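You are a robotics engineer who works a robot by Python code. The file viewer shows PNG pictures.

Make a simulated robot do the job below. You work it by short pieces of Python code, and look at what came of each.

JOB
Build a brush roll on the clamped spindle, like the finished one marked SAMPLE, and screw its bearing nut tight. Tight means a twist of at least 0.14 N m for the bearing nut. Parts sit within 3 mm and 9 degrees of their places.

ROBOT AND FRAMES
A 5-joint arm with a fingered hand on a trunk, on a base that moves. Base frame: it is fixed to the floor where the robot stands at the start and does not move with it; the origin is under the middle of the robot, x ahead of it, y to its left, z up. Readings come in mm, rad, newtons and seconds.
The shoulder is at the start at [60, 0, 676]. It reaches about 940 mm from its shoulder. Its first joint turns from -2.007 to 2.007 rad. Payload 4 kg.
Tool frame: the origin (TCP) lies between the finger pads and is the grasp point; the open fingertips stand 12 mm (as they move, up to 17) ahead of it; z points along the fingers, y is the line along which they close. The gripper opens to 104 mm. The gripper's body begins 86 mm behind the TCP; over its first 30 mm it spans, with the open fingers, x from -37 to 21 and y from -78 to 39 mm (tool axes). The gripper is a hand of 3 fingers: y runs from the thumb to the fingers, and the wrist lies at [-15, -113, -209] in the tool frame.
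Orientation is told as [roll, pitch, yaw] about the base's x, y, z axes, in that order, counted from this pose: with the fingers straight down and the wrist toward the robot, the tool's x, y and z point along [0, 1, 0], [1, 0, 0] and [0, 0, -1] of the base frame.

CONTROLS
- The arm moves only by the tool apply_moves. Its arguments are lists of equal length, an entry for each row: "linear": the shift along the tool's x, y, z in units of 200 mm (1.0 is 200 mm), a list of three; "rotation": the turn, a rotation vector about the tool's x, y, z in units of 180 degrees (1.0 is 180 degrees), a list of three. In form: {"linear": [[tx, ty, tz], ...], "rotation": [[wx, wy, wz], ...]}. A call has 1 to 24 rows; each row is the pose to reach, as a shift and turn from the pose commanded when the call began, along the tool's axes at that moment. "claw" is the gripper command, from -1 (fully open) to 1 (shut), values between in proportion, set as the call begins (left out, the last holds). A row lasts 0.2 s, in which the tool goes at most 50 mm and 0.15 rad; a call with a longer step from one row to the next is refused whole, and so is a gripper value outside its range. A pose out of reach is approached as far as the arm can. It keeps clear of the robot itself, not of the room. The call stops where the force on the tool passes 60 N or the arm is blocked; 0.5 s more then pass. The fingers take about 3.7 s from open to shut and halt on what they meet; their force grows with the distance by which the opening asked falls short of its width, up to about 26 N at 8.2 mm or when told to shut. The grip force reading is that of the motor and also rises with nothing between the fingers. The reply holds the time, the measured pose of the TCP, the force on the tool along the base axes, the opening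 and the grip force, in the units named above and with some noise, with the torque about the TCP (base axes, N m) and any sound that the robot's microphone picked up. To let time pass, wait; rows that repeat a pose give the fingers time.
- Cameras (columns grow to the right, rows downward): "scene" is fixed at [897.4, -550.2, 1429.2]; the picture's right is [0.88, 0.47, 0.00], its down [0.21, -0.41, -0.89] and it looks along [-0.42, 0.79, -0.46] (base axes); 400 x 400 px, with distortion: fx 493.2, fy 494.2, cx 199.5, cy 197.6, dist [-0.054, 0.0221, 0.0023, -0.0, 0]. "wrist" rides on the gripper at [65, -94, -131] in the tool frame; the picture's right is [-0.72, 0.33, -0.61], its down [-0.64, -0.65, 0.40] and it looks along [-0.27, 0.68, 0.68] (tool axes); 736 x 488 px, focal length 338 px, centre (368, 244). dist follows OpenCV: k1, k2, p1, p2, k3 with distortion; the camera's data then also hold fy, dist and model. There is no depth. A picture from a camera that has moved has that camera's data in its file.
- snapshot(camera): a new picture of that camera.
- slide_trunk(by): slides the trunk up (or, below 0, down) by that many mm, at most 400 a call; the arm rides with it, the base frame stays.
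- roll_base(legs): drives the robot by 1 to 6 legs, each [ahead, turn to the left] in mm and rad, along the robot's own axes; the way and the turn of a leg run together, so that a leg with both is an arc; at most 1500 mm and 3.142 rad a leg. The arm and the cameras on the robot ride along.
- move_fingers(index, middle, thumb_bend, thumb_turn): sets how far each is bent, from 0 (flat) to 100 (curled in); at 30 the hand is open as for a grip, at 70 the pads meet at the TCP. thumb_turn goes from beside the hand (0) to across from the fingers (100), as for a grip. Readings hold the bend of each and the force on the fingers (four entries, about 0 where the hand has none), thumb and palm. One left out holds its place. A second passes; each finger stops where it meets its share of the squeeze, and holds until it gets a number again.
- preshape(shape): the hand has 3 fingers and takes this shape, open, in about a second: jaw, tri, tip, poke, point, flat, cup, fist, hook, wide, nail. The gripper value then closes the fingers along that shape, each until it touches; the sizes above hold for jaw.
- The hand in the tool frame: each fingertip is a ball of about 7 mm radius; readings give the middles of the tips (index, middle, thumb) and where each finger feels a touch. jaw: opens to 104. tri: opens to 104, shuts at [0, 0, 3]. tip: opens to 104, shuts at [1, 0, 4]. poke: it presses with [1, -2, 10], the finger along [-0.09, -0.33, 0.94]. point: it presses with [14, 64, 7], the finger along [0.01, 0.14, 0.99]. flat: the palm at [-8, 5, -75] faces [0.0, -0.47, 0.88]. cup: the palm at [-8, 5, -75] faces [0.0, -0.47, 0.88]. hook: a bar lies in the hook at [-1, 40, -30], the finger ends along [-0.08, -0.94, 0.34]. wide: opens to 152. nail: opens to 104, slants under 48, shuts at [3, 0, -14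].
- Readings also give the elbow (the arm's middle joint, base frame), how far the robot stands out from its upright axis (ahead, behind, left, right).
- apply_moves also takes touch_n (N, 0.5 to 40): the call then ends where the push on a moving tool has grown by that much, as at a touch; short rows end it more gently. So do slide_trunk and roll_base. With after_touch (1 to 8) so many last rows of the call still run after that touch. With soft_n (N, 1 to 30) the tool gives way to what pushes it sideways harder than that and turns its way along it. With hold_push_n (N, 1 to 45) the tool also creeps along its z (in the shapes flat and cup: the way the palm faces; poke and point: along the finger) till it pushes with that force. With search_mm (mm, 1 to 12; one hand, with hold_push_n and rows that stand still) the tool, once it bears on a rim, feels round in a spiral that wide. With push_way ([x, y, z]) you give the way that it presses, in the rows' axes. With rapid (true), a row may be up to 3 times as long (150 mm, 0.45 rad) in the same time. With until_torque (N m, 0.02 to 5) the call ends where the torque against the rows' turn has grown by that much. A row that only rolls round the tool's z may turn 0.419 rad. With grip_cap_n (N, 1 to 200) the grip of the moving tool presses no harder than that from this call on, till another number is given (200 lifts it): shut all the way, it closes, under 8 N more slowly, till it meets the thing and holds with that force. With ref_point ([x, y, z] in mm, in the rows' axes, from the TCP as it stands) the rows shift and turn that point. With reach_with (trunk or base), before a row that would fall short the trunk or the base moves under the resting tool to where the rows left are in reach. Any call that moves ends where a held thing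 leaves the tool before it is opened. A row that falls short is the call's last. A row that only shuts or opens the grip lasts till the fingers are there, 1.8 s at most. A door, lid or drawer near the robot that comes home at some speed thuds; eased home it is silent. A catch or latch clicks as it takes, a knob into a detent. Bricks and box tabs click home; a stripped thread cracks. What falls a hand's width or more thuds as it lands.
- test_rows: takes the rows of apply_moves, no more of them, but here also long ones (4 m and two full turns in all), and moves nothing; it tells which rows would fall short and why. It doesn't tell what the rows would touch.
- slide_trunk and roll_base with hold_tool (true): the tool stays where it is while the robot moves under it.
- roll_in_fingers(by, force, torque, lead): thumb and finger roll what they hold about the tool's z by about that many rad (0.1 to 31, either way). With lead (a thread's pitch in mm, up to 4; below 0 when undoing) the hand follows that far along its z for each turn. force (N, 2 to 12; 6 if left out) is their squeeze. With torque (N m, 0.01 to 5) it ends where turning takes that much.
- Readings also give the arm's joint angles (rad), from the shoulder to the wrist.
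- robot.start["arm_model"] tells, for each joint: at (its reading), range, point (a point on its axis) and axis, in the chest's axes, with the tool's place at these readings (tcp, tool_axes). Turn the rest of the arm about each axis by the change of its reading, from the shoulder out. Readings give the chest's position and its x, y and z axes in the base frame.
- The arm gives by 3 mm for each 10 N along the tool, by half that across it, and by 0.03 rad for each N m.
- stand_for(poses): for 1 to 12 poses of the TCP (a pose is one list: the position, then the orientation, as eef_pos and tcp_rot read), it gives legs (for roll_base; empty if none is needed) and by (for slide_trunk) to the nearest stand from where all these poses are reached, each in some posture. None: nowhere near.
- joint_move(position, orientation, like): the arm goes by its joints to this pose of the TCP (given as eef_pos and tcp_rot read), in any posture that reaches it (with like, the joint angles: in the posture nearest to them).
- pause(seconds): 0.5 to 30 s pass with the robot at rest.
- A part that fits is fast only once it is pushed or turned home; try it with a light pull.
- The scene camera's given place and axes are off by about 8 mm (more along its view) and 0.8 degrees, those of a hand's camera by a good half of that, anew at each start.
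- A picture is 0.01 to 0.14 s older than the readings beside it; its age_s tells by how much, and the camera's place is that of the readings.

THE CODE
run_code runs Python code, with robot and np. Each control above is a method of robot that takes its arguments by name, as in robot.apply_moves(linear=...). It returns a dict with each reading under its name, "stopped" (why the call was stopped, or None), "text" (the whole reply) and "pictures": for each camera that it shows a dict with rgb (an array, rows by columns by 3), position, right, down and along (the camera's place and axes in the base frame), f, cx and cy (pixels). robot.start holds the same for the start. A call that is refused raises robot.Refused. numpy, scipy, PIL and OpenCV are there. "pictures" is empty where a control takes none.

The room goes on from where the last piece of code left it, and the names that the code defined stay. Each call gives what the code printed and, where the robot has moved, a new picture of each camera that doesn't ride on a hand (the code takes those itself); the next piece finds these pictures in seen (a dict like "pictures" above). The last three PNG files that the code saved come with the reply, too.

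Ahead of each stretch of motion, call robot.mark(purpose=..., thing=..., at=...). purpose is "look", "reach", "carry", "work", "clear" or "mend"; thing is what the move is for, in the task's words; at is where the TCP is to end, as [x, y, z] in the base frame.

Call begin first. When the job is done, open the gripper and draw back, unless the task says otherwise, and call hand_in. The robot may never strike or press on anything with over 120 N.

Request:
begin()

```text
The code runs in /workdir/runs/start0.
time: 0.0
eef_pos: [136.9, 274.3, 1204.5]
tcp_rot: [0.059, -0.498, 1.188]
wrist_force: [0.1, -0.4, 0.2]
moment: [0.04, 0.02, 0.0]
gripper_width: 103.5
grip_force: 0.0
shape: jaw
bend: [30.0, 30.0, 30.0, 97.0]
finger forces: [0.0, 0.1, 0.1, 0.0, 0.1, 0.0]
fingertips: [[6.5, 57.2, 3.4], [-11.0, 58.9, 3.6], [-0.5, -59.2, 1.7]]
joint angles: [-1.239, -0.311, 0.0, 0.853, 0.0, 1.454, 0.056]
elbow: [39.2, -62.9, 1009.4]
trunk travel left (down, up): [-189.0, 801.0]
robot x, y, heading: [2.9, -1.0, 0.0]
stands out: [286.0, 286.0, 337.0, 326.0]
chest position: [0.0, -0.3, 675.5]
chest axes: [[1.0, 0.0, 0.0], [0.0, 1.0, -0.0001], [0.0, 0.0001, 1.0]]
at 0 s; pictures: scene
```

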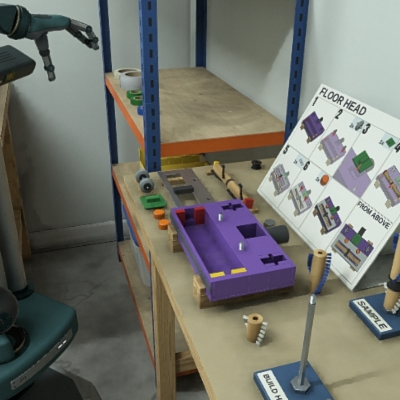

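```python
from PIL import Image
import cv2, json
print({k:v for k,v in robot.start.items() if k not in('pictures','text')})
def save(p,name,s=1):
    im=Image.fromarray(np.asarray(p['rgb']).astype('uint8'))
    if s!=1: im=im.resize((int(im.width*s),int(im.height*s)),Image.LANCZOS)
    im.save(name)
a=robot.snapshot(camera='scene'); b=robot.snapshot(camera='wrist')
sc=a['pictures']['scene']; w=b['pictures']['wrist']
print({k:v for k,v in sc.items() if k!='rgb'});print({k:v for k,v in w.items() if k!='rgb'})
save(sc,'s.png',3); save(w,'w.png',1.5)
```

```text
{'stopped': None, 'time': 0.0, 'eef_pos': [136.9, 274.3, 1204.5], 'tcp_rot': [0.059, -0.498, 1.188], 'wrist_force': [0.1, -0.4, 0.2], 'moment': [0.04, 0.02, 0.0], 'gripper_width': 103.5, 'grip_force': 0.0, 'shape': 'jaw', 'bend': [30.0, 30.0, 30.0, 97.0], 'finger forces': [0.0, 0.1, 0.1, 0.0, 0.1, 0.0], 'fingertips': [[6.5, 57.2, 3.4], [-11.0, 58.9, 3.6], [-0.5, -59.2, 1.7]], 'joint angles': [-1.239, -0.311, 0.0, 0.853, 0.0, 1.454, 0.056], 'elbow': [39.2, -62.9, 1009.4], 'trunk travel left (down, up)': [-189.0, 801.0], 'robot x, y, heading': [2.9, -1.0, 0.0], 'stands out': [286.0, 286.0, 337.0, 326.0], 'chest position': [0.0, -0.3, 675.5], 'chest axes': [[1.0, 0.0, 0.0], [0.0, 1.0, -0.0001], [0.0, 0.0001, 1.0]], 'arm_model': {'at': [-1.23918, -0.30997, 0.0, 0.85382, 0.0, 1.45368, 0.05603], 'range': [[-1.95477, 1.95477], [-0.31416, 2.70526], [0.0, 0.0], [0.03491, 2.56563], [0.0, 0.0], [-2.00713, 2.00713], [-3.00197, 3.00197]], 'point': [[60.0, 0.0, -99.9], [60.0, -0.1, 0.1], [49.9, -29.4, 97.0], [37.9, -64.3, 334.7], [46.6, -39.0, 451.1], [87.2, 78.9, 657.5], [108.0, 139.2, 628.5]], 'axis': [[0.0, 0.0001, -1.0], [-0.9455, 0.3256, 0.0], [0.0, 0.0, 0.0], [-0.9455, 0.3256, 0.0], [0.0, 0.0, 0.0], [-0.9455, 0.3256, 0.0],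 [0.2964, 0.8608, -0.4138]], 'slides': [False, False, False, False, False, False, False], 'tcp': [136.2, 273.6, 528.7], 'tool_axes': [[-0.9365, 0.347, 0.0511], [0.3282, 0.8154, 0.4768], [0.1238, 0.4633, -0.8775]]}}
{'position': array([ 897.4, -550.2, 1429.2]), 'right': array([0.884 , 0.4675, 0.    ]), 'down': array([ 0.2149, -0.4064, -0.8881]), 'along': array([-0.4152,  0.7851, -0.4597]), 'f': 493.2, 'cx': 199.5, 'cy': 197.6, 'fy': 494.2, 'dist': array([-0.054 ,  0.0221,  0.0023, -0.    ,  0.    ]), 'model': 'radial', 'age_s': 0.031}
{'position': array([  28.8,  158.6, 1278.9]), 'right': array([ 0.7043, -0.2686,  0.6572]), 'down': array([ 0.4354, -0.5678, -0.6987]), 'along': array([ 0.5607,  0.7782, -0.2829]), 'f': 337.6, 'cx': 368.0, 'cy': 244.0, 'age_s': 0.024}
at 0 s; pictures: s.png, w.png
```

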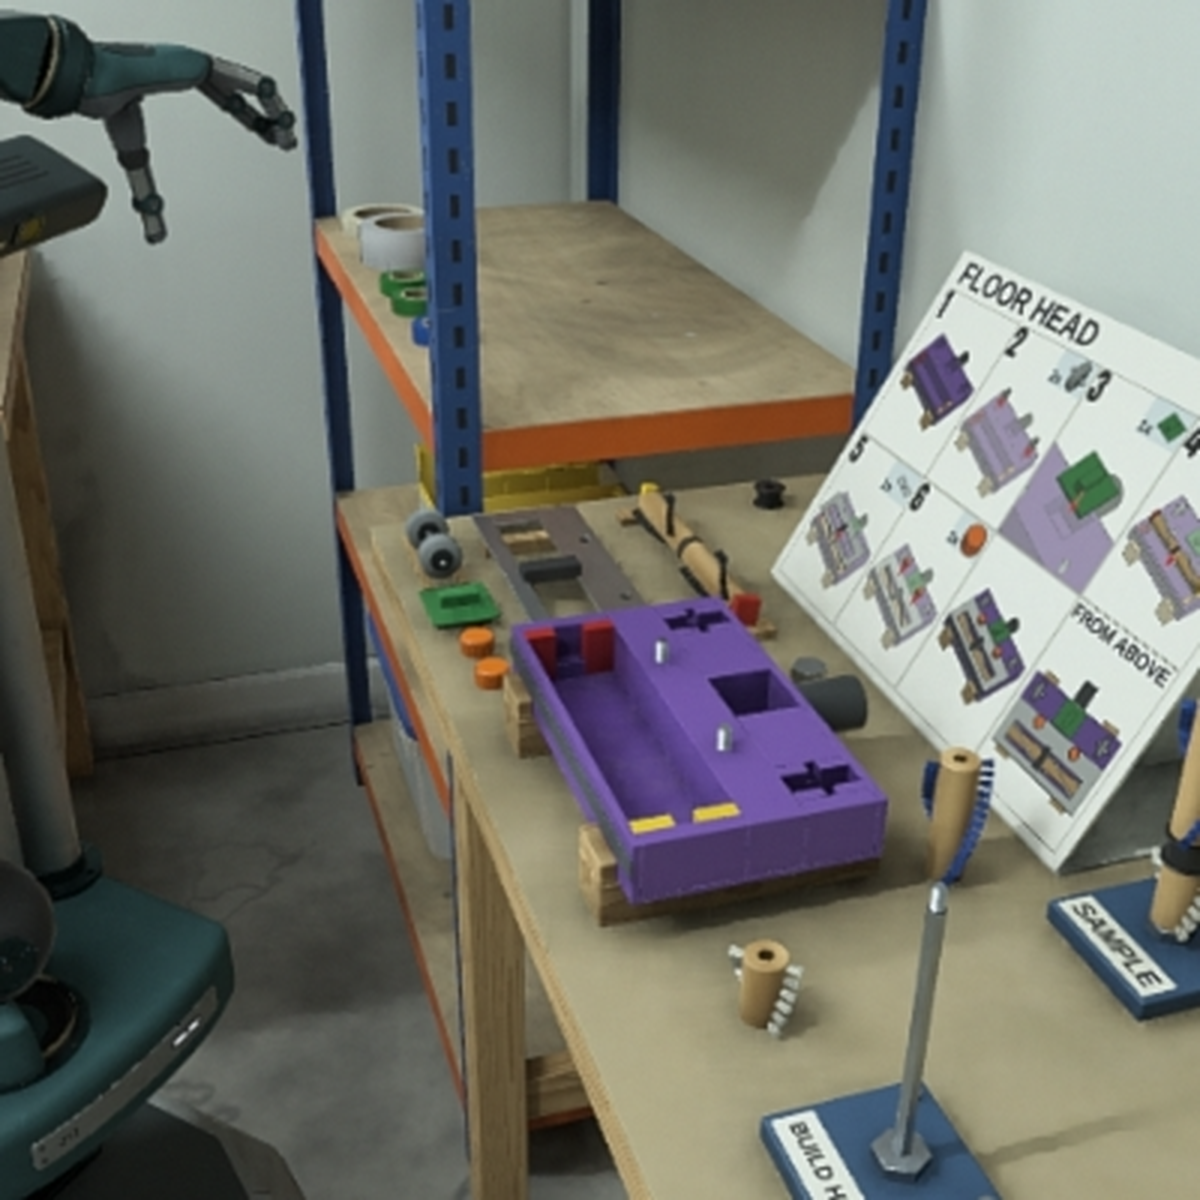

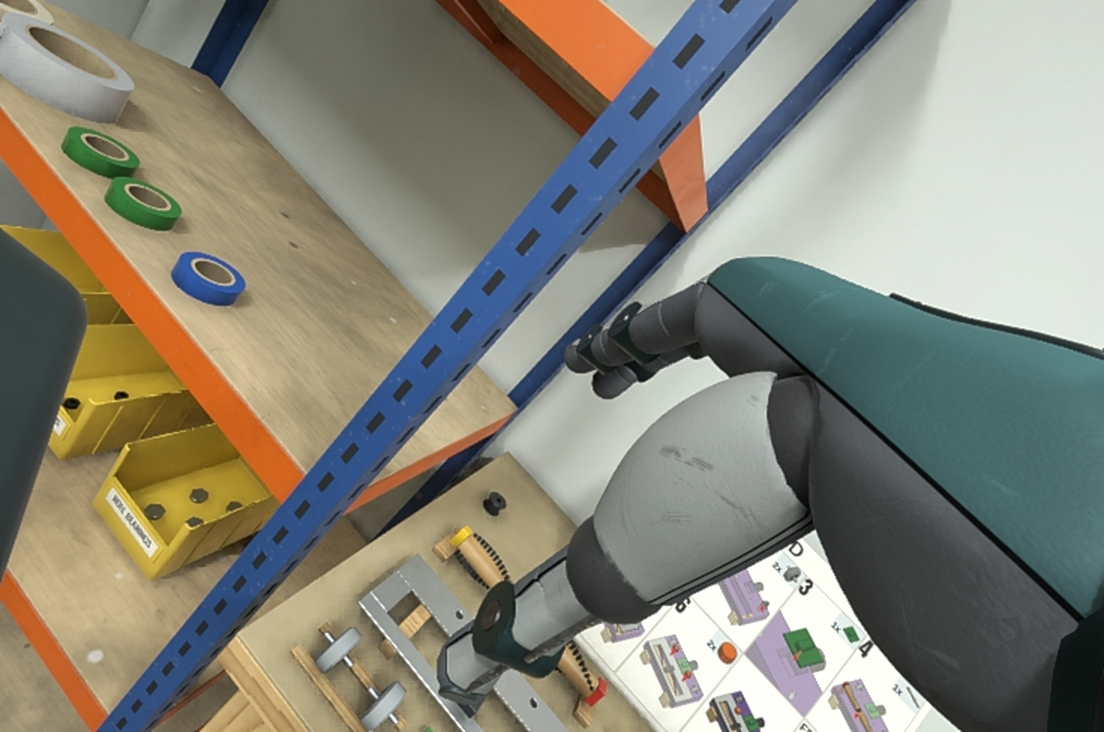

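```python
from scipy.spatial.transform import Rotation as Rot
from scipy.optimize import least_squares
np.set_printoptions(precision=3,suppress=True,linewidth=160)
def ray(c,u,v):
    if 'dist' in c:
        K=np.array([[c['f'],0,c['cx']],[0,c['fy'],c['cy']],[0,0,1]])
        x,y=cv2.undistortPoints(np.array([[[u,v]]],float),K,np.array(c['dist'],float))[0,0]
    else: x,y=(u-c['cx'])/c['f'],(v-c['cy'])/c['f']
    d=x*np.array(c['right'])+y*np.array(c['down'])+np.array(c['along'])
    return np.array(c['position'],float),d/np.linalg.norm(d)
def proj(c,P):
    P=np.atleast_2d(np.array(P,float))-c['position']
    Q=np.stack([P@c['right'],P@c['down'],P@c['along']],1)
    x,y=Q[:,0]/Q[:,2],Q[:,1]/Q[:,2]
    if 'dist' in c:
        k1,k2,p1,p2,k3=c['dist']; r=x*x+y*y; g=1+k1*r+k2*r*r+k3*r**3
        x,y=x*g+2*p1*x*y+p2*(r+2*x*x),y*g+p1*(r+2*y*y)+2*p2*x*y
    return np.stack([c['f']*x+c['cx'],c.get('fy',c['f'])*y+c['cy']],1).squeeze()
def onz(c,u,v,z):
    o,d=ray(c,u,v); return o+d*(z-o[2])/d[2]
def tri(*obs):
    A=np.zeros((3,3));b=np.zeros(3);rs=[]
    for c,u,v in obs:
        o,d=ray(c,u,v);M=np.eye(3)-np.outer(d,d);A+=M;b+=M@o;rs.append((o,M))
    P=np.linalg.solve(A,b);return P,[round(float(np.linalg.norm(M@(P-o))),1) for o,M in rs]
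def avg(cam,n=8):
    ps=[robot.snapshot(camera=cam)['pictures'][cam] for _ in range(n)]
    p=dict(ps[0]);p['rgb']=np.mean([np.asarray(q['rgb'],float) for q in ps],0)
    for k in('position','right','down','along'): p[k]=np.mean([q[k] for q in ps],0)
    return p
def crop(p,x0,y0,x1,y1,s,name,step=10):
    from PIL import ImageDraw
    im=Image.fromarray(np.clip(np.asarray(p['rgb']),0,255).astype('uint8')).crop((x0,y0,x1,y1)).resize(((x1-x0)*s,(y1-y0)*s),Image.BICUBIC)
    d=ImageDraw.Draw(im)
    for x in range((x0//step+1)*step,x1,step): X=(x-x0+.5)*s; d.line([X,0,X,8],fill='red'); d.text((X+2,8),str(x),fill='red')
    for y in range((y0//step+1)*step,y1,step): Y=(y-y0+.5)*s; d.line([0,Y,8,Y],fill='red'); d.text((10,Y-5),str(y),fill='red')
    im.save(name); return im
print(tri((sc,256,163),(w,329,333)))
print(tri((sc,216,163),(w,308,358)))
print(tri((sc,248,202),(w,398,461)))
print(tri((sc,124,175),(w,157,423)))
S0=avg('scene',6); W0=w
crop(S0,230,220,400,400,6,'a.png'); crop(S0,200,140,320,250,8,'b.png'); crop(W0,0,220,380,488,3,'c.png',20)
print(robot.snapshot(camera='scene')['text'])
```

```text
(array([451.42 , 627.451, 891.089]), [1.4, 1.4])
(array([372.411, 533.226, 907.031]), [2.7, 2.7])
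(array([531.674, 375.819, 904.846]), [1.0, 1.0])
(array([162.976, 404.297, 879.543]), [3.5, 3.5])
taken
at 0 s; pictures: a.png, b.png, c.png
```

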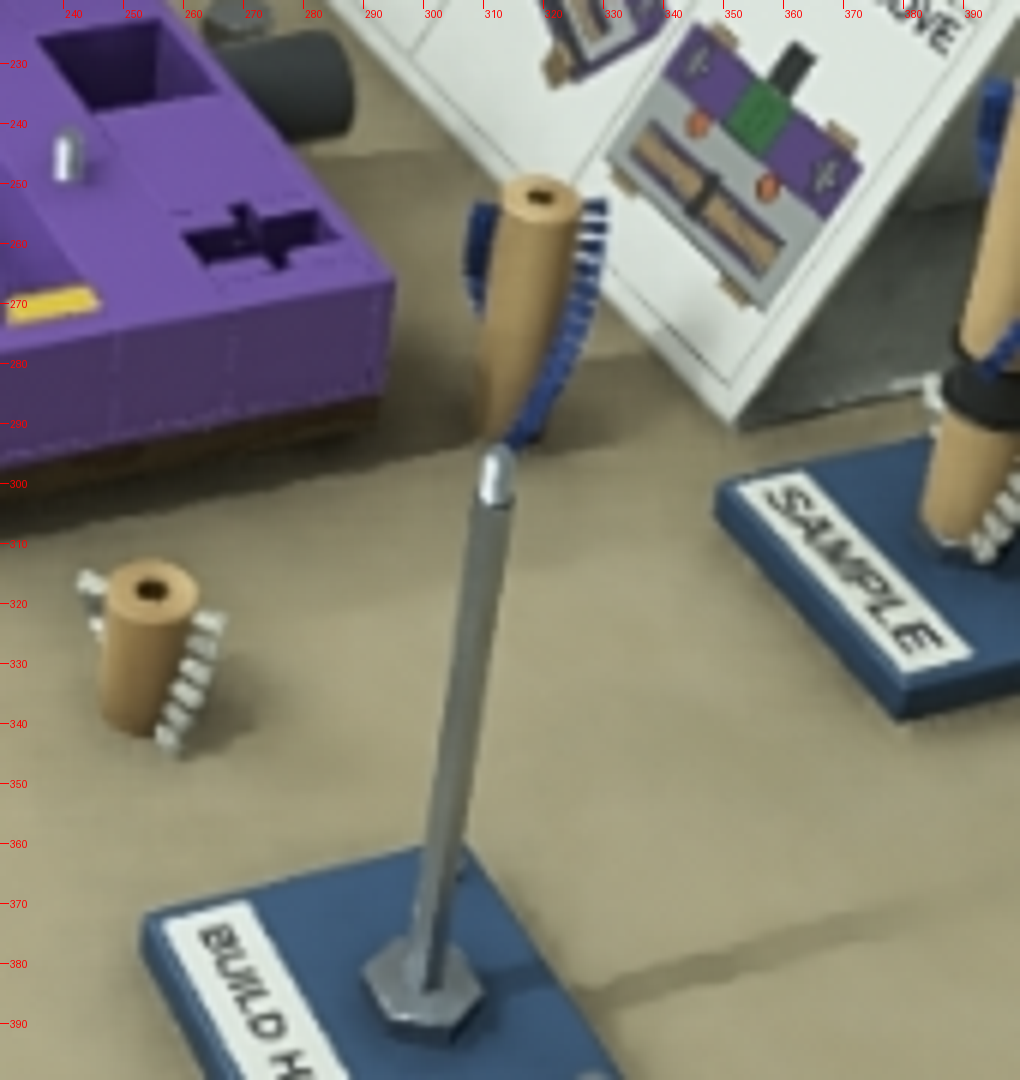

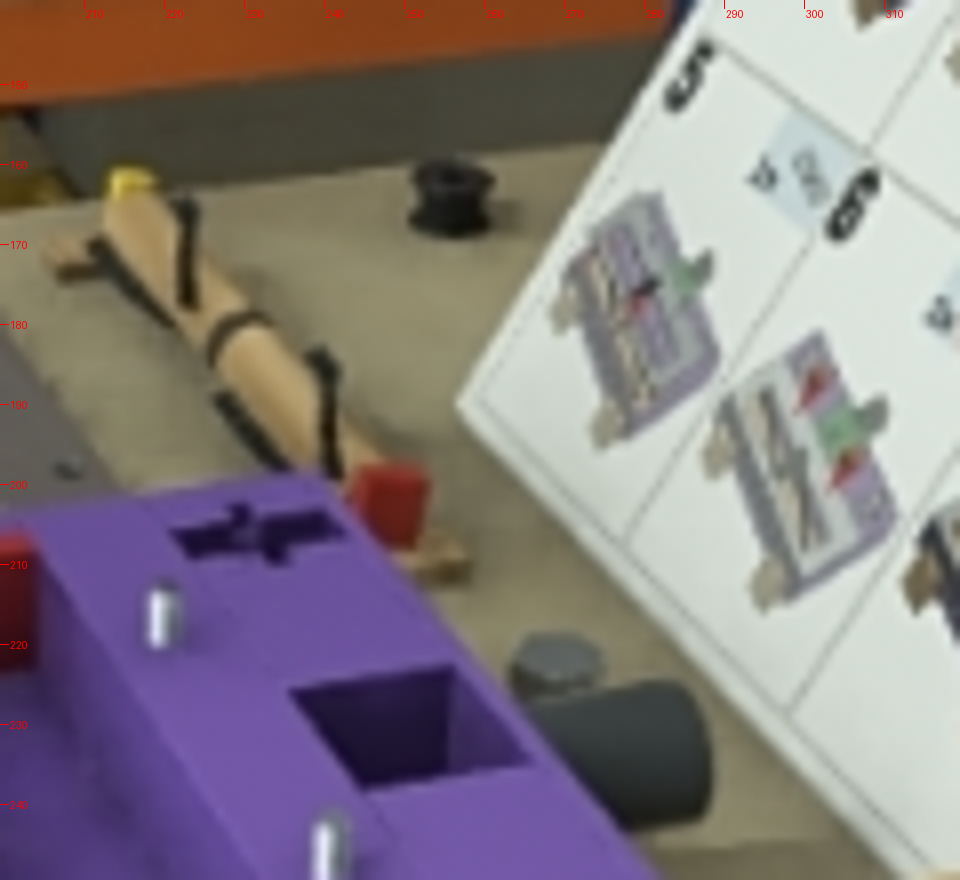

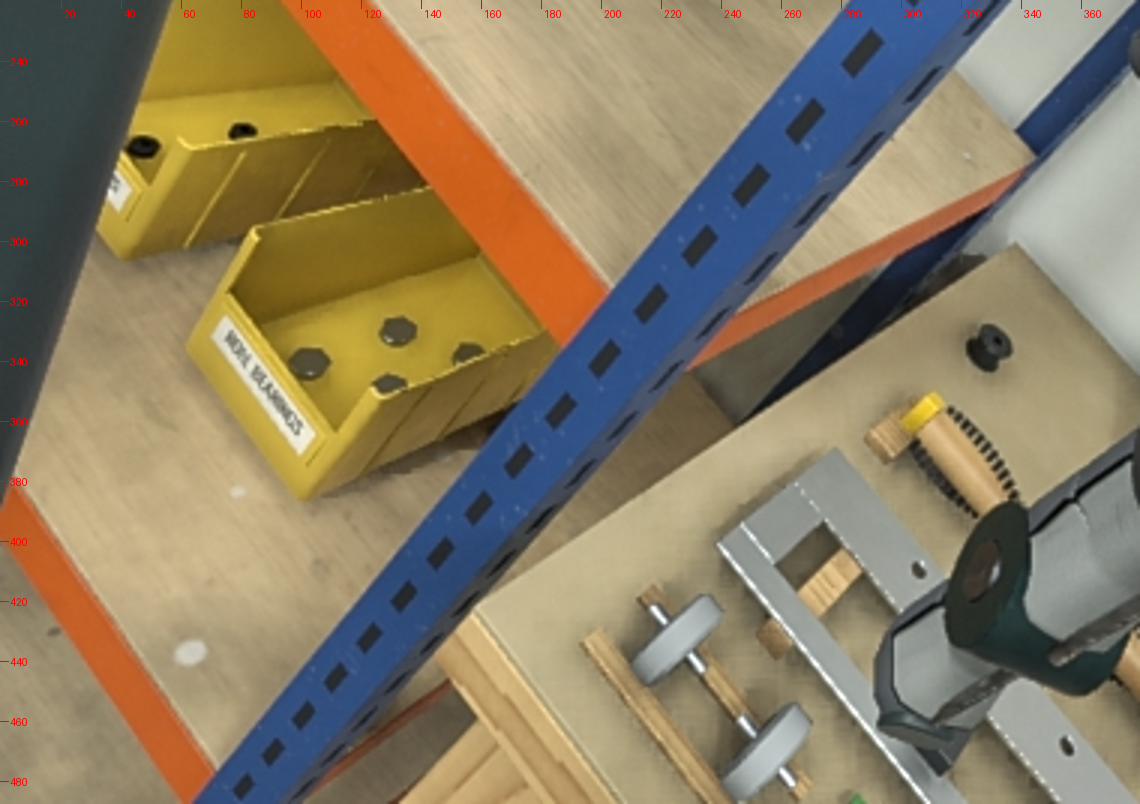

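```python
ZT=876
for n,(u,v,z) in dict(short=(252.5,338,ZT),long=(314,290,ZT),spbase=(300,384,ZT+20),sample=(389,308,ZT+20),nut=(269,222,ZT+12),pul=(256,167,ZT),e0=(124,175,ZT),e1=(214,399,ZT),e2=(160,270,ZT),bd0=(257,190,ZT),bd1=(352,291,ZT),post=(154,171,ZT),fh0=(211,282,ZT+50),fh1=(295,266,ZT+50),fh2=(171,208,ZT+50),fh3=(238,199,ZT+50)).items():
    print(n,onz(S0,u,v,z))
def height(c,P,u,v):
    o,d=ray(c,u,v); t=np.dot(P[:2]-o[:2],d[:2])/np.dot(d[:2],d[:2]); return o+d*t
print(height(S0,onz(S0,252.5,338,ZT),254.8,317.8))
print(height(S0,onz(S0,314,290,ZT),319.5,252.3))
print(height(S0,onz(S0,300,384,ZT+20),312.5,294))
AM=robot.start['arm_model']
def fk_chest(q):
    R=np.array(AM['tool_axes']).T; p=np.array(AM['tcp'],float); pts=[np.array(x,float) for x in AM['point']]
    for i in (6,5,3,1,0):
        ax=np.array(AM['axis'][i]);ax/=np.linalg.norm(ax); Q=Rot.from_rotvec(ax*(q[i]-AM['at'][i])).as_matrix(); o=np.array(AM['point'][i])
        p=o+Q@(p-o);R=Q@R
        for j in range(i+1,7): pts[j]=o+Q@(pts[j]-o)
    return p,R,pts
p,R,pts=fk_chest(np.zeros(7));print(p,R,pts)
R0=np.array([[0,1,0],[1,0,0],[0,0,-1]],float).T
def RofE(e): return Rot.from_euler('xyz',e).as_matrix()@R0
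def EofR(R): return Rot.from_matrix(R@R0.T).as_euler('xyz')
print(RofE(robot.start['tcp_rot']).T)
```

```text
short [696.637   8.461 876.   ]
long [748.185 172.32  876.   ]
spbase [795.61  -63.853 896.   ]
sample [877.875 157.209 896.   ]
nut [596.569 342.92  888.   ]
pul [450.12  631.002 876.   ]
e0 [157.202 416.397 876.   ]
e1 [ 695.269 -125.486  876.   ]
e2 [471.086  95.109 876.   ]
bd0 [506.232 499.032 876.   ]
bd1 [809.834 201.209 876.   ]
post [214.479 475.832 876.   ]
fh0 [602.889  47.763 926.   ]
fh1 [712.767 157.389 926.   ]
fh2 [411.678 238.215 926.   ]
fh3 [521.184 343.031 926.   ]
[697.97    8.936 917.365]
[748.848 172.456 956.961]
[ 795.804  -63.813 1050.312]
[ 95.329  15.009 929.47 ] [[-0.    -0.799  0.602]
 [ 1.    -0.     0.   ]
 [ 0.     0.602  0.799]] [array([ 60. ,   0. , -99.9]), array([59.915, -0.039,  0.1  ]), array([ 59.967,  -0.037, 101.835]), array([ 97.349,  -0.071, 339.461]), array([ 60.024,  -0.066, 452.914]), array([ 59.952,  -0.081, 694.057]), array([ 59.957,  -0.119, 764.126])]
[[-0.937  0.347  0.052]
 [ 0.328  0.815  0.478]
 [ 0.123  0.464 -0.877]]
at 0 s; pictures: none, as the robot has not moved
```

```python
S0=avg('scene',24)
a=crop(S0,235,305,275,355,14,'t.png',5); b=crop(S0,300,245,340,300,14,'t.png',5); c=crop(S0,375,228,400,320,12,'t.png',5)
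im=Image.new('RGB',(1420,1104)); im.paste(a,(0,0)); im.paste(b,(560,0)); im.paste(c,(1120,0)); im.save('a.png')
crop(S0,0,230,180,400,6,'b.png')
es=np.array([0.7071,-0.7071,0]); en=np.array([0.7071,0.7071,0])
def sn(P): return np.array([P@es,P@en,P[2]])
print('shelf front-right corner top',tri((S0,160.5,144),(W0,236,322)))
print('shelf back-right corner top',tri((S0,284.5,131.5),(W0,344,271)))
for u,v in[(253.3,372),(306.5,359.5),(270,399),(332,399),(349,300),(379.5,334.5),(399,330),(383,293)]: print(sn(onz(S0,u,v,ZT+12)))
```

```text
shelf front-right corner top (array([213.08 , 517.817, 941.498]), [1.9, 1.9])
shelf back-right corner top (array([479.808, 778.082, 949.322]), [10.8, 10.8])
[561.93  467.965 888.   ]
[563.303 551.738 888.   ]
[612.36  471.221 888.   ]
[637.594 550.773 888.   ]
[463.139 686.156 888.   ]
[551.191 685.912 888.   ]
[552.012 721.703 888.   ]
[464.592 753.779 888.   ]
at 0 s; pictures: t.png, a.png, b.png
```

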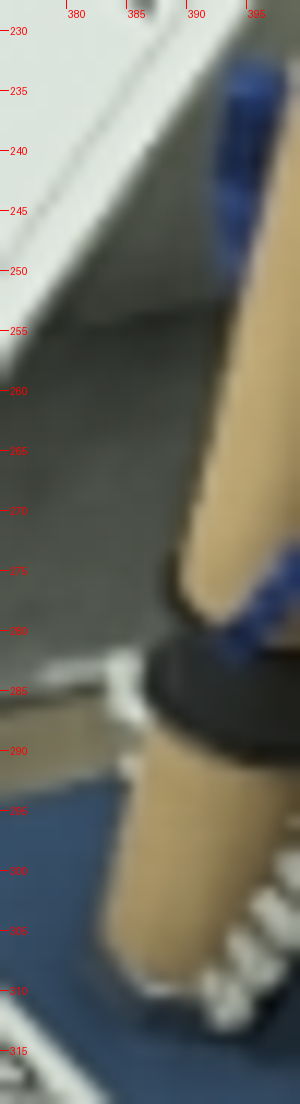

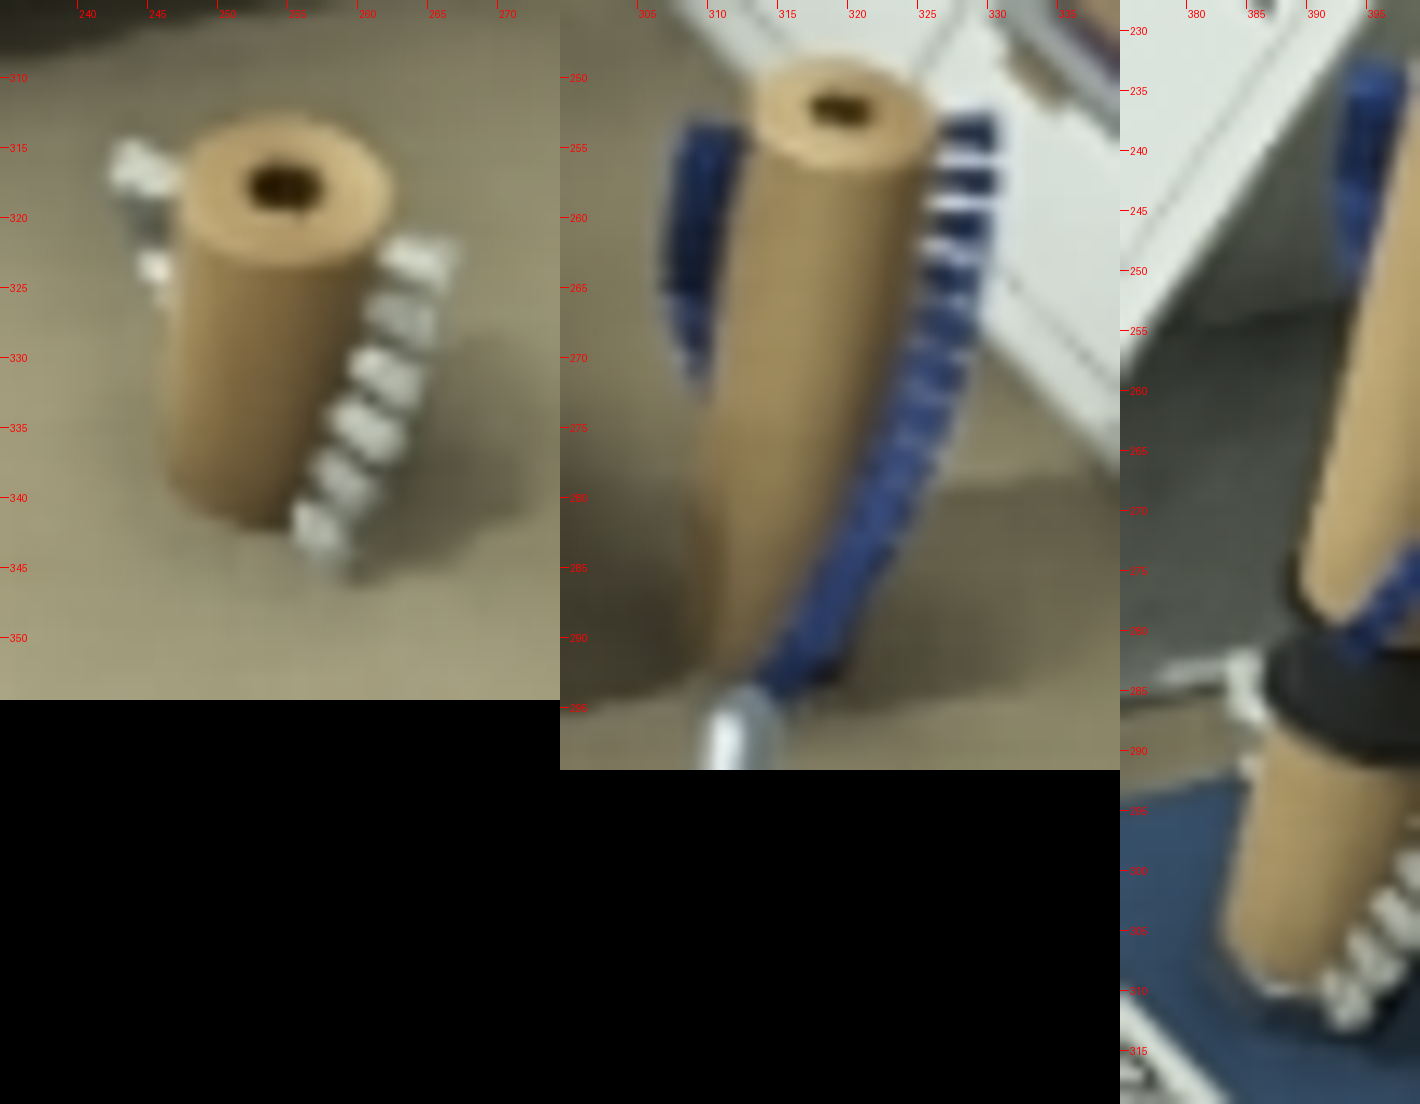

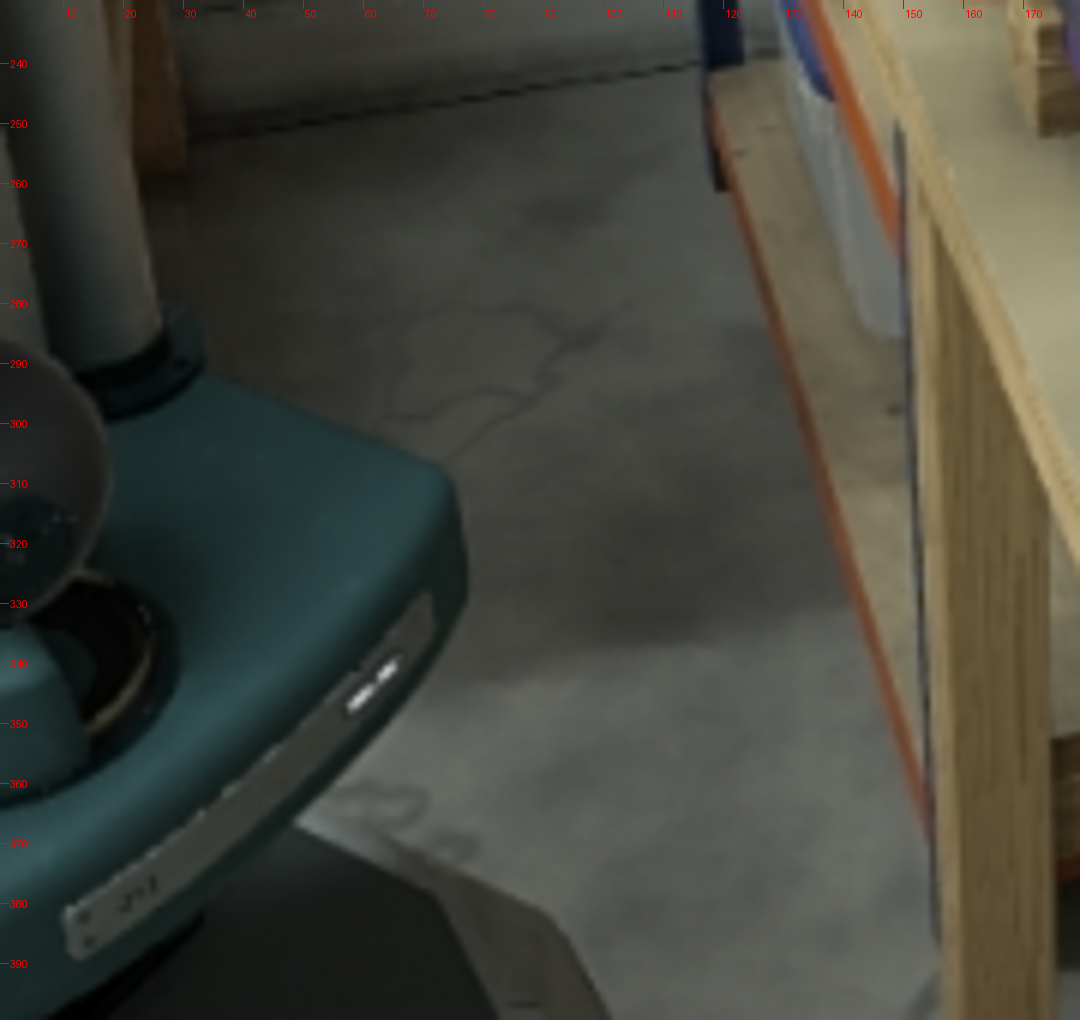

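```python
last=robot.start
def chest(r=None):
    r=r or last; return np.array(r['chest position'],float),np.array(r['chest axes'],float).T
JI=[0,1,3,5,6]
def q7(x):
    q=np.zeros(7);q[JI]=x;return q
def fk(q,cz=None):
    c,A=chest(); c=c.copy()
    if cz is not None:c[2]=cz
    p,R,pts=fk_chest(q); U,_,Vt=np.linalg.svd(R);R=U@Vt
    return c+A@p,A@R,[c+A@x for x in pts]
def Ut(t): t=np.radians(t); return np.array([np.sin(t),0,-np.cos(t)])
def ik(P,U,pt=(0,0,0),cz=1076):
    P=np.array(P,float);pt=np.array(pt,float);U=np.array(U,float)/np.linalg.norm(U)
    def f(x):
        p,R,_=fk(q7(x),cz);return np.r_[p+R@pt-P,300*(R@U-[0,0,1])]
    x0=[-np.arctan2(P[1],P[0]-60),0.5,1.3,0.6,0]
    s=least_squares(f,x0);p,R,pts=fk(q7(s.x),cz)
    return p,R,q7(s.x),np.linalg.norm(s.fun)
def pose(r=None):
    r=r or last; return np.array(r['eef_pos'],float),RofE(r['tcp_rot'])
p0,Rs=pose()
CAMp=Rs.T@(W0['position']-p0); CAMR=Rs.T@np.stack([W0['right'],W0['down'],W0['along']],1)
print(CAMp,CAMR.T)
for i in range(4):
    x=robot.snapshot(camera='wrist'); print(list(x.keys()),x['pictures']['wrist']['position'],x['pictures']['wrist']['along'])
def camat(p,R):
    C=R@CAMR;return dict(position=p+R@CAMp,right=C[:,0],down=C[:,1],along=C[:,2],f=337.6,cx=368.,cy=244.)
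POI=dict(short=(697,9,917),long=(748,172,957),tip=(796,-64,1050),spb=(796,-64,896),sam0=(878,157,896),sam1=(878,157,1055),nut=(597,343,888),pul=(450,630,890))
from PIL import ImageDraw
ims=[]
for P,t,cz in[((450,110,1120),30,676),((480,120,1100),45,676),((650,50,1020),45,1076),((697,9,965),45,1076)]:
    p,R,q,e=ik(P,Ut(t),cz=cz);print(P,q,round(e,2),EofR(R),np.degrees(np.arctan2(R[1,1],R[0,1])))
    im=Image.fromarray(W0['rgb'].astype('uint8'));d=ImageDraw.Draw(im)
    for k,v in POI.items():
        u=proj(camat(p,R),v);d.ellipse([u[0]-4,u[1]-4,u[0]+4,u[1]+4],fill='red');d.text((u[0]+5,u[1]),k,fill='red')
    ims.append(im)
im=Image.new('RGB',(1472,976))
for i,x in enumerate(ims): im.paste(x,(736*(i%2),488*(i//2)))
im.save('a.png')
```

```text
[  64.975  -94.224 -132.316] [[-0.719  0.326 -0.614]
 [-0.641 -0.654  0.403]
 [-0.27   0.683  0.679]]
['stopped', 'text', 'taken', 'pictures'] [  28.8  158.6 1278.9] [ 0.561  0.778 -0.283]
['stopped', 'text', 'taken', 'pictures'] [  28.8  158.6 1278.9] [ 0.561  0.778 -0.283]
['stopped', 'text', 'taken', 'pictures'] [  28.8  158.6 1278.9] [ 0.561  0.778 -0.283]
['stopped', 'text', 'taken', 'pictures'] [  28.8  158.6 1278.9] [ 0.561  0.778 -0.283]
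(450, 110, 1120) [-0.188 -0.053  0.     0.841  0.     1.547  0.764] 0.0 [ 0.524  0.    -0.397] -22.773820947426763
(480, 120, 1100) [-0.192 -0.213  0.     1.219  0.     1.166  1.029] 0.0 [ 0.785  0.    -0.562] -32.188695865629924
(650, 50, 1020) [-0.021  0.283  0.     2.109  0.    -0.221  1.029] 0.0 [ 0.785  0.    -0.733] -41.98478536941364
(697, 9, 965) [ 0.045  0.497  0.     1.973  0.    -0.299  1.029] 0.0 [ 0.785  0.    -0.799] -45.76096051613784
at 0 s; pictures: a.png
```

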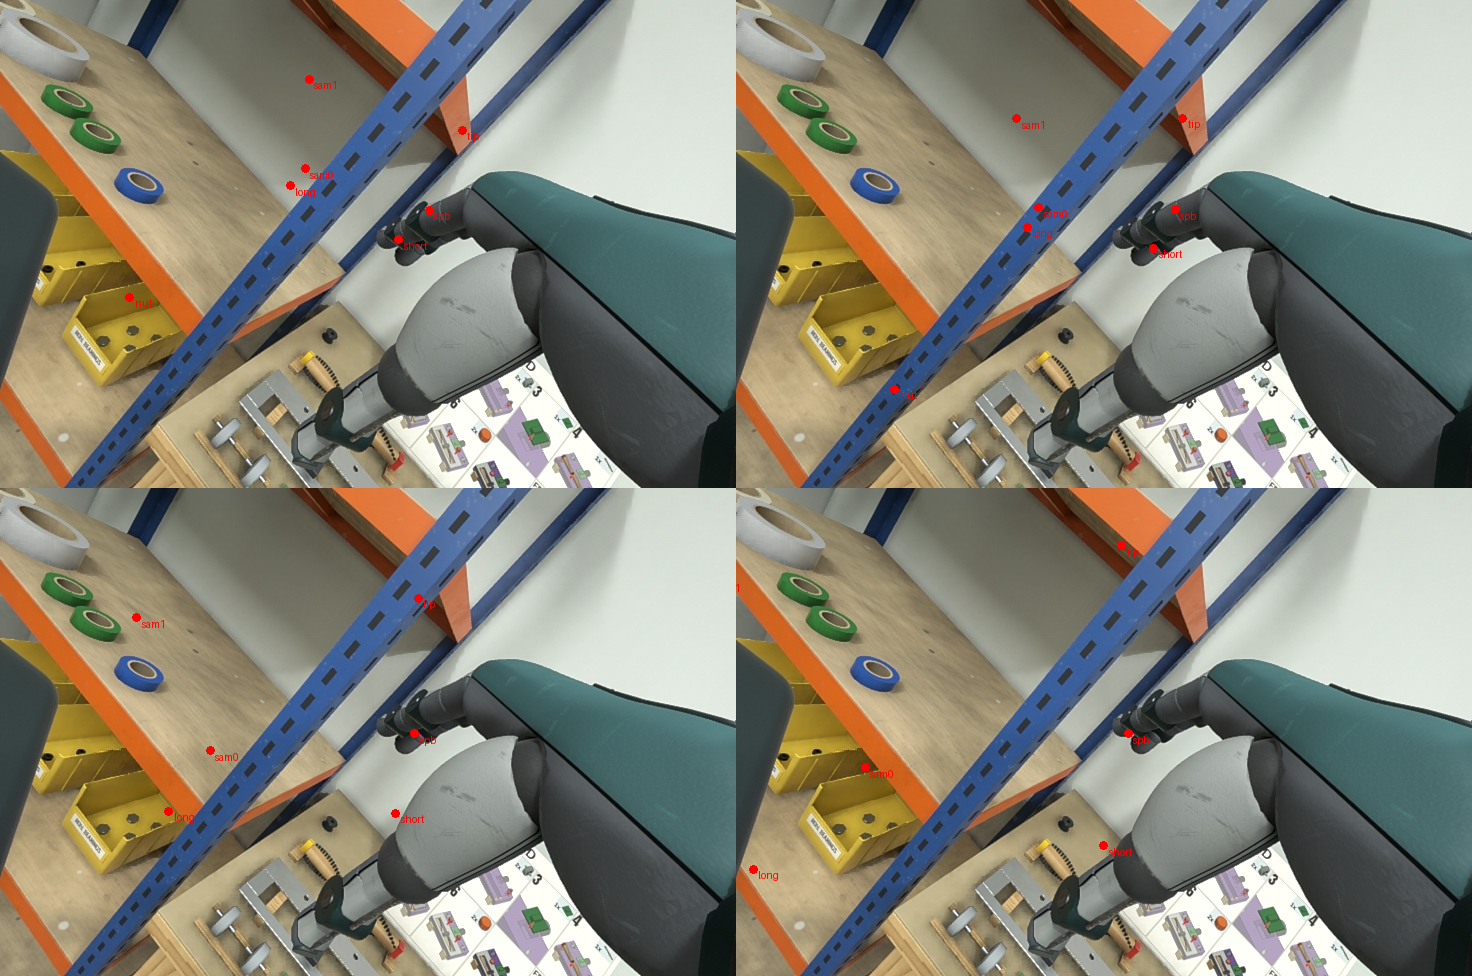

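```python
cmd=list(pose(robot.start))
LOG=[];PICS={'W0':W0}
def show(r):
    print({k:r.get(k) for k in('stopped','time','eef_pos','tcp_rot','wrist_force','moment','gripper_width','grip_force','finger forces','fingertips','bend','joint angles','chest position')})
    ex={k:v for k,v in r.items() if k not in robot.start and k not in('pictures','text')}
    if ex: print(ex)
def upd(r):
    global last; last=r; LOG.append({k:v for k,v in r.items() if k!='pictures'}); return r
def rows(poses,base=None):
    p,R=base or cmd
    return dict(linear=[(R.T@(a-p)/200).tolist() for a,B in poses],rotation=[(Rot.from_matrix(R.T@B).as_rotvec()/np.pi).tolist() for a,B in poses])
def run(poses,quiet=False,**kw):
    r=upd(robot.apply_moves(**rows(poses),**kw))
    if r['stopped'] or any(k in kw for k in('hold_push_n','soft_n')): cmd[:]=pose(r)
    else: cmd[:]=poses[-1]
    if not quiet: show(r); print('cmd',cmd[0],EofR(cmd[1]))
    return r
from scipy.interpolate import BSpline
def path(ctrl,U1,n,pt=(0,0,0),uspan=(0,1),ease=True):
    # smooth curve of tool point pt by control points, the tool's up-vector going to U1
    pt=np.array(pt,float);C=np.array([cmd[0]+cmd[1]@pt]+[np.array(c,float) for c in ctrl]);k=min(2,len(C)-1)
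    kn=np.r_[np.zeros(k),np.linspace(0,1,len(C)-k+1),np.ones(k)];X=BSpline(kn,C,k)(np.linspace(0,1,400))
    L=np.r_[0,np.cumsum(np.linalg.norm(np.diff(X,axis=0),axis=1)+1e-9)];L/=L[-1]
    U0=cmd[1].T@[0,0,1];out=[]
    for i in range(1,n+1):
        s=i/n
        if ease: s=0.25*s+0.75*(3*s*s-2*s**3)
        P=np.array([np.interp(s,L,X[:,j]) for j in range(3)]);a=np.clip((s-uspan[0])/(uspan[1]-uspan[0]),0,1)
        p,R,q,e=ik(P,(1-a)*U0+a*np.array(U1),pt,cz=chest()[0][2])
        if e>0.5: print('ik short',i,e)
        out.append((p,R))
    return out
def snap(name,n=4):
    p=avg('wrist',n);p['state']={k:v for k,v in last.items() if k!='pictures'};p['cmd']=(cmd[0].copy(),cmd[1].copy());PICS[name]=p;return p
ps=path([(480,120,1105)],Ut(40),12)
print(robot.test_rows(**rows(ps))['text'])
robot.mark(purpose='reach',thing='short roll piece with white bristles',at=[697,9,905])
r=run(ps)
W1=snap('W1');S1=avg('scene',4);save(W1,'a.png',2)
print(r['text'])
```

```text
would fall short: row 3, 4, 5, 6, 7, 8, 9, 10, 11, 12 (row 3: joint 2 at its end (1 is at the shoulder); short by 25.0 mm and 0.122 rad; another posture of the arm reaches the last pose; with reach_with the robot looks for a place from which the rows are in reach)
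fingertips at the last pose, as now bent (base frame): [[533.0, 96.0, 1108.0], [528.0, 85.0, 1096.0], [429.0, 149.0, 1104.0]]
Traceback (most recent call last):
  File "code6", line 39, in <module>
    r=run(ps)
  File "code6", line 14, in run
    r=upd(robot.apply_moves(**rows(poses),**kw))
          ~~~~~~~~~~~~~~~~~^^^^^^^^^^^^^^^^^^^^
Refused: row 3 steps farther than a row can; nothing moved
at 0 s; pictures: scene
```

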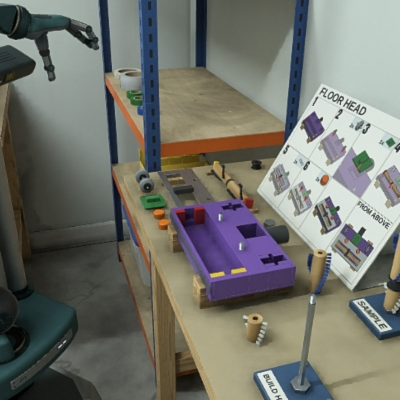

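```python
def qof(p,R): return ik(p,R.T@[0,0,1],cz=chest()[0][2])[2]
def jpath(P,U,n,pt=(0,0,0)):
    q0=qof(*cmd);q1=ik(P,U,pt,cz=chest()[0][2])[2];out=[]
    for i in range(1,n+1):
        s=i/n;s=0.25*s+0.75*(3*s*s-2*s**3);out.append(fk(q0+(q1-q0)*s)[:2])
    return out
def check(ps):
    al=[tuple(cmd)]+list(ps)
    dl=max(np.linalg.norm(a[0]-b[0]) for a,b in zip(al,al[1:]));dr=max(Rot.from_matrix(a[1].T@b[1]).magnitude() for a,b in zip(al,al[1:]))
    t=robot.test_rows(**rows(ps))['text'];print(round(dl,1),round(dr,3),t)
    return dl<50 and dr<0.15 and 'would fall short' not in t
ps=jpath((480,120,1105),Ut(40),19)
if check(ps):
    robot.mark(purpose='reach',thing='short roll piece with white bristles',at=[697,9,905])
    r=run(ps)
    W1=snap('W1');S1=avg('scene',4);save(W1,'a.png',2)
    print(r['text'])
```

```text
30.5 0.123 every row is in reach
fingertips at the last pose, as now bent (base frame): [[533.0, 96.0, 1108.0], [528.0, 85.0, 1096.0], [429.0, 149.0, 1104.0]]
{'stopped': None, 'time': 4.3, 'eef_pos': [479.7, 119.5, 1105.0], 'tcp_rot': [0.699, -0.004, -0.512], 'wrist_force': [-0.7, 0.6, -1.2], 'moment': [-0.03, -0.04, 0.03], 'gripper_width': 103.5, 'grip_force': 0.1, 'finger forces': [0.0, 0.1, 0.0, 0.1, 0.0, 0.0], 'fingertips': [[6.5, 57.2, 3.4], [-11.0, 58.9, 3.6], [-0.5, -59.2, 1.7]], 'bend': [30.0, 30.0, 30.0, 97.0], 'joint angles': [-0.194, -0.148, 0.0, 1.094, 0.0, 1.278, 0.948], 'chest position': [0.0, -0.3, 675.5]}
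{"joints allow a turn about the tool's z of": [0.0, 0.0]}
cmd [ 480.  120. 1105.] [ 0.698  0.    -0.513]
time: 4.3
eef_pos: [479.7, 119.5, 1105.0]
tcp_rot: [0.699, -0.004, -0.512]
wrist_force: [-0.7, 0.6, -1.2]
moment: [-0.03, -0.04, 0.03]
gripper_width: 103.5
grip_force: 0.1
shape: jaw
bend: [30.0, 30.0, 30.0, 97.0]
finger forces: [0.0, 0.1, 0.0, 0.1, 0.0, 0.0]
fingertips: [[6.5, 57.2, 3.4], [-11.0, 58.9, 3.6], [-0.5, -59.2, 1.7]]
joint angles: [-0.194, -0.148, 0.0, 1.094, 0.0, 1.278, 0.948]
elbow: [48.6, -3.2, 1016.8]
joints allow a turn about the tool's z of: [0.0, 0.0]
trunk travel left (down, up): [-189.0, 801.0]
robot x, y, heading: [2.9, -1.0, 0.0]
stands out: [545.0, 286.0, 326.0, 326.0]
chest position: [0.0, -0.3, 675.5]
chest axes: [[1.0, 0.0, 0.0001], [0.0, 1.0, -0.0001], [-0.0001, 0.0001, 1.0]]
at 4 s; pictures: scene, a.png
```

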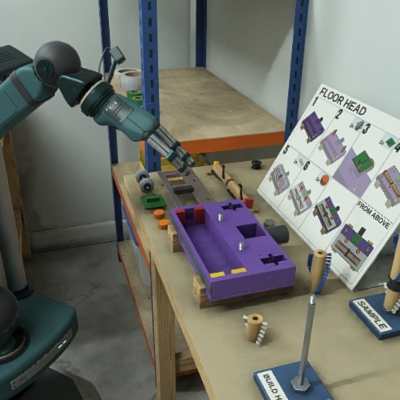

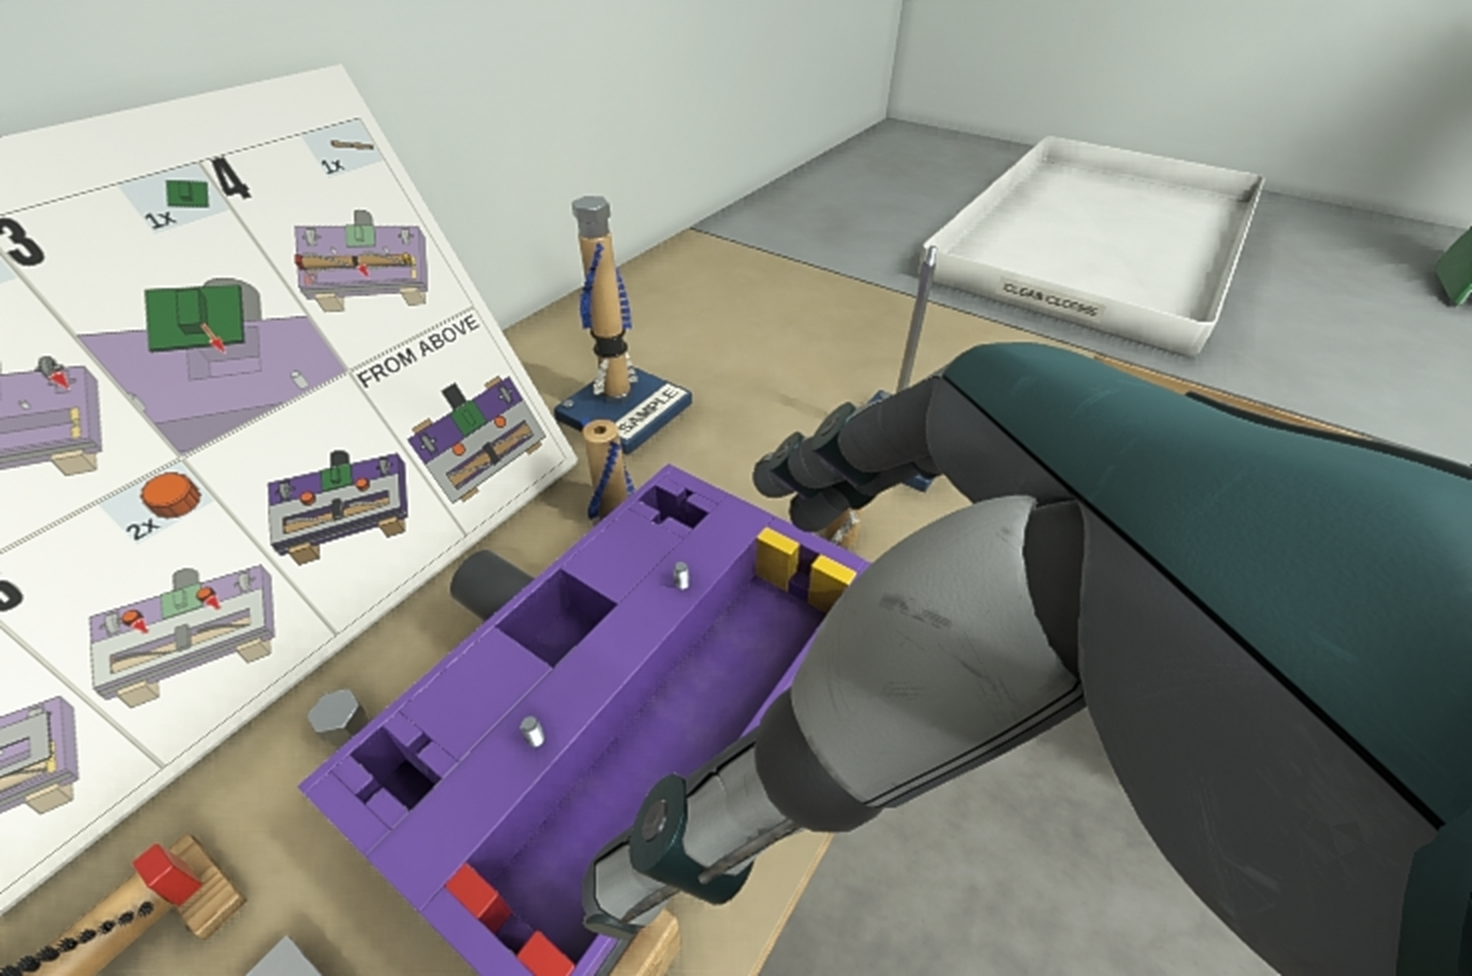

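```python
W1=snap('W1',10)
crop(W1,265,90,355,270,7,'a.png'); crop(W1,135,325,205,395,10,'b.png')
print('tip',tri((S0,312.5,294.5),(W1,466,124)))
print('long',tri((S0,319.5,252.3),(W1,299.5,215.3)))
print('nut',tri((S0,269,221.7),(W1,166.5,355)))
print('fh1',tri((S0,295,266),(W1,334,232)))
print('fh3',tri((S0,239,198.5),(W1,149.5,393)))
for cz in(676,876,976,1076): print(ik((480,120,1105),Ut(40),cz=cz)[2:],ik((796,-64,1130),Ut(45),cz=cz)[2:],ik((796,-64,1130),Ut(0),cz=cz)[2:],ik((796,-64,1080),Ut(0),cz=cz)[2:])
```

```text
tip (array([ 794.76 ,  -71.359, 1051.437]), [3.9, 3.9])
long (array([749.118, 163.954, 959.985]), [2.4, 2.4])
nut (array([602.382, 321.286, 899.9  ]), [2.0, 2.0])
fh1 (array([720.247, 121.212, 948.937]), [2.8, 2.8])
fh3 (array([537.782, 302.95 , 947.394]), [3.2, 3.2])
(array([-0.193, -0.142,  0.   ,  1.086,  0.   ,  1.285,  0.948]), np.float64(2.999999981767616e-06)) (array([0.142, 0.647, 0.   , 0.215, 0.   , 1.141, 1.065]), np.float64(84.46052713058907)) (array([0.112, 0.632, 0.   , 0.215, 0.   , 1.298, 0.049]), np.float64(167.64448952134404)) (array([0.111, 0.674, 0.   , 0.215, 0.   , 1.316, 0.042]), np.float64(139.50841629555057))
(array([-0.193, -0.402,  0.   ,  1.93 ,  0.   ,  0.701,  0.948]), np.float64(3.0000001149943526e-06)) (array([0.138, 0.561, 0.   , 0.761, 0.   , 0.849, 1.029]), np.float64(2.999999848540834e-06)) (array([0.109, 0.82 , 0.   , 0.215, 0.   , 1.331, 0.021]), np.float64(62.72061214064167)) (array([0.108, 0.876, 0.   , 0.215, 0.   , 1.322, 0.014]), np.float64(40.239499325016546))
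(array([-0.193, -0.405,  0.   ,  2.213,  0.   ,  0.42 ,  0.948]), np.float64(2.9999999817685718e-06)) (array([0.138, 0.481, 0.   , 1.174, 0.   , 0.516, 1.029]), np.float64(2.999999981767592e-06)) (array([0.107, 0.935, 0.   , 0.215, 0.   , 1.306, 0.007]), np.float64(19.617213566889873)) (array([0.107, 0.997, 0.   , 0.215, 0.   , 1.282, 0.   ]), np.float64(1.0349537609883868))
(array([-0.193, -0.306,  0.   ,  2.433,  0.   ,  0.102,  0.948]), np.float64(3.0000001150250423e-06)) (array([0.138, 0.517, 0.   , 1.4  , 0.   , 0.254, 1.029]), np.float64(2.999999781927449e-06)) (array([ 0.107,  0.82 ,  0.   ,  0.69 ,  0.   ,  0.986, -0.   ]), np.float64(3.0000000483819587e-06)) (array([ 0.107,  0.796,  0.   ,  0.873,  0.   ,  0.827, -0.   ]), np.float64(2.999999781927494e-06))
at 4 s; pictures: a.png, b.png
```

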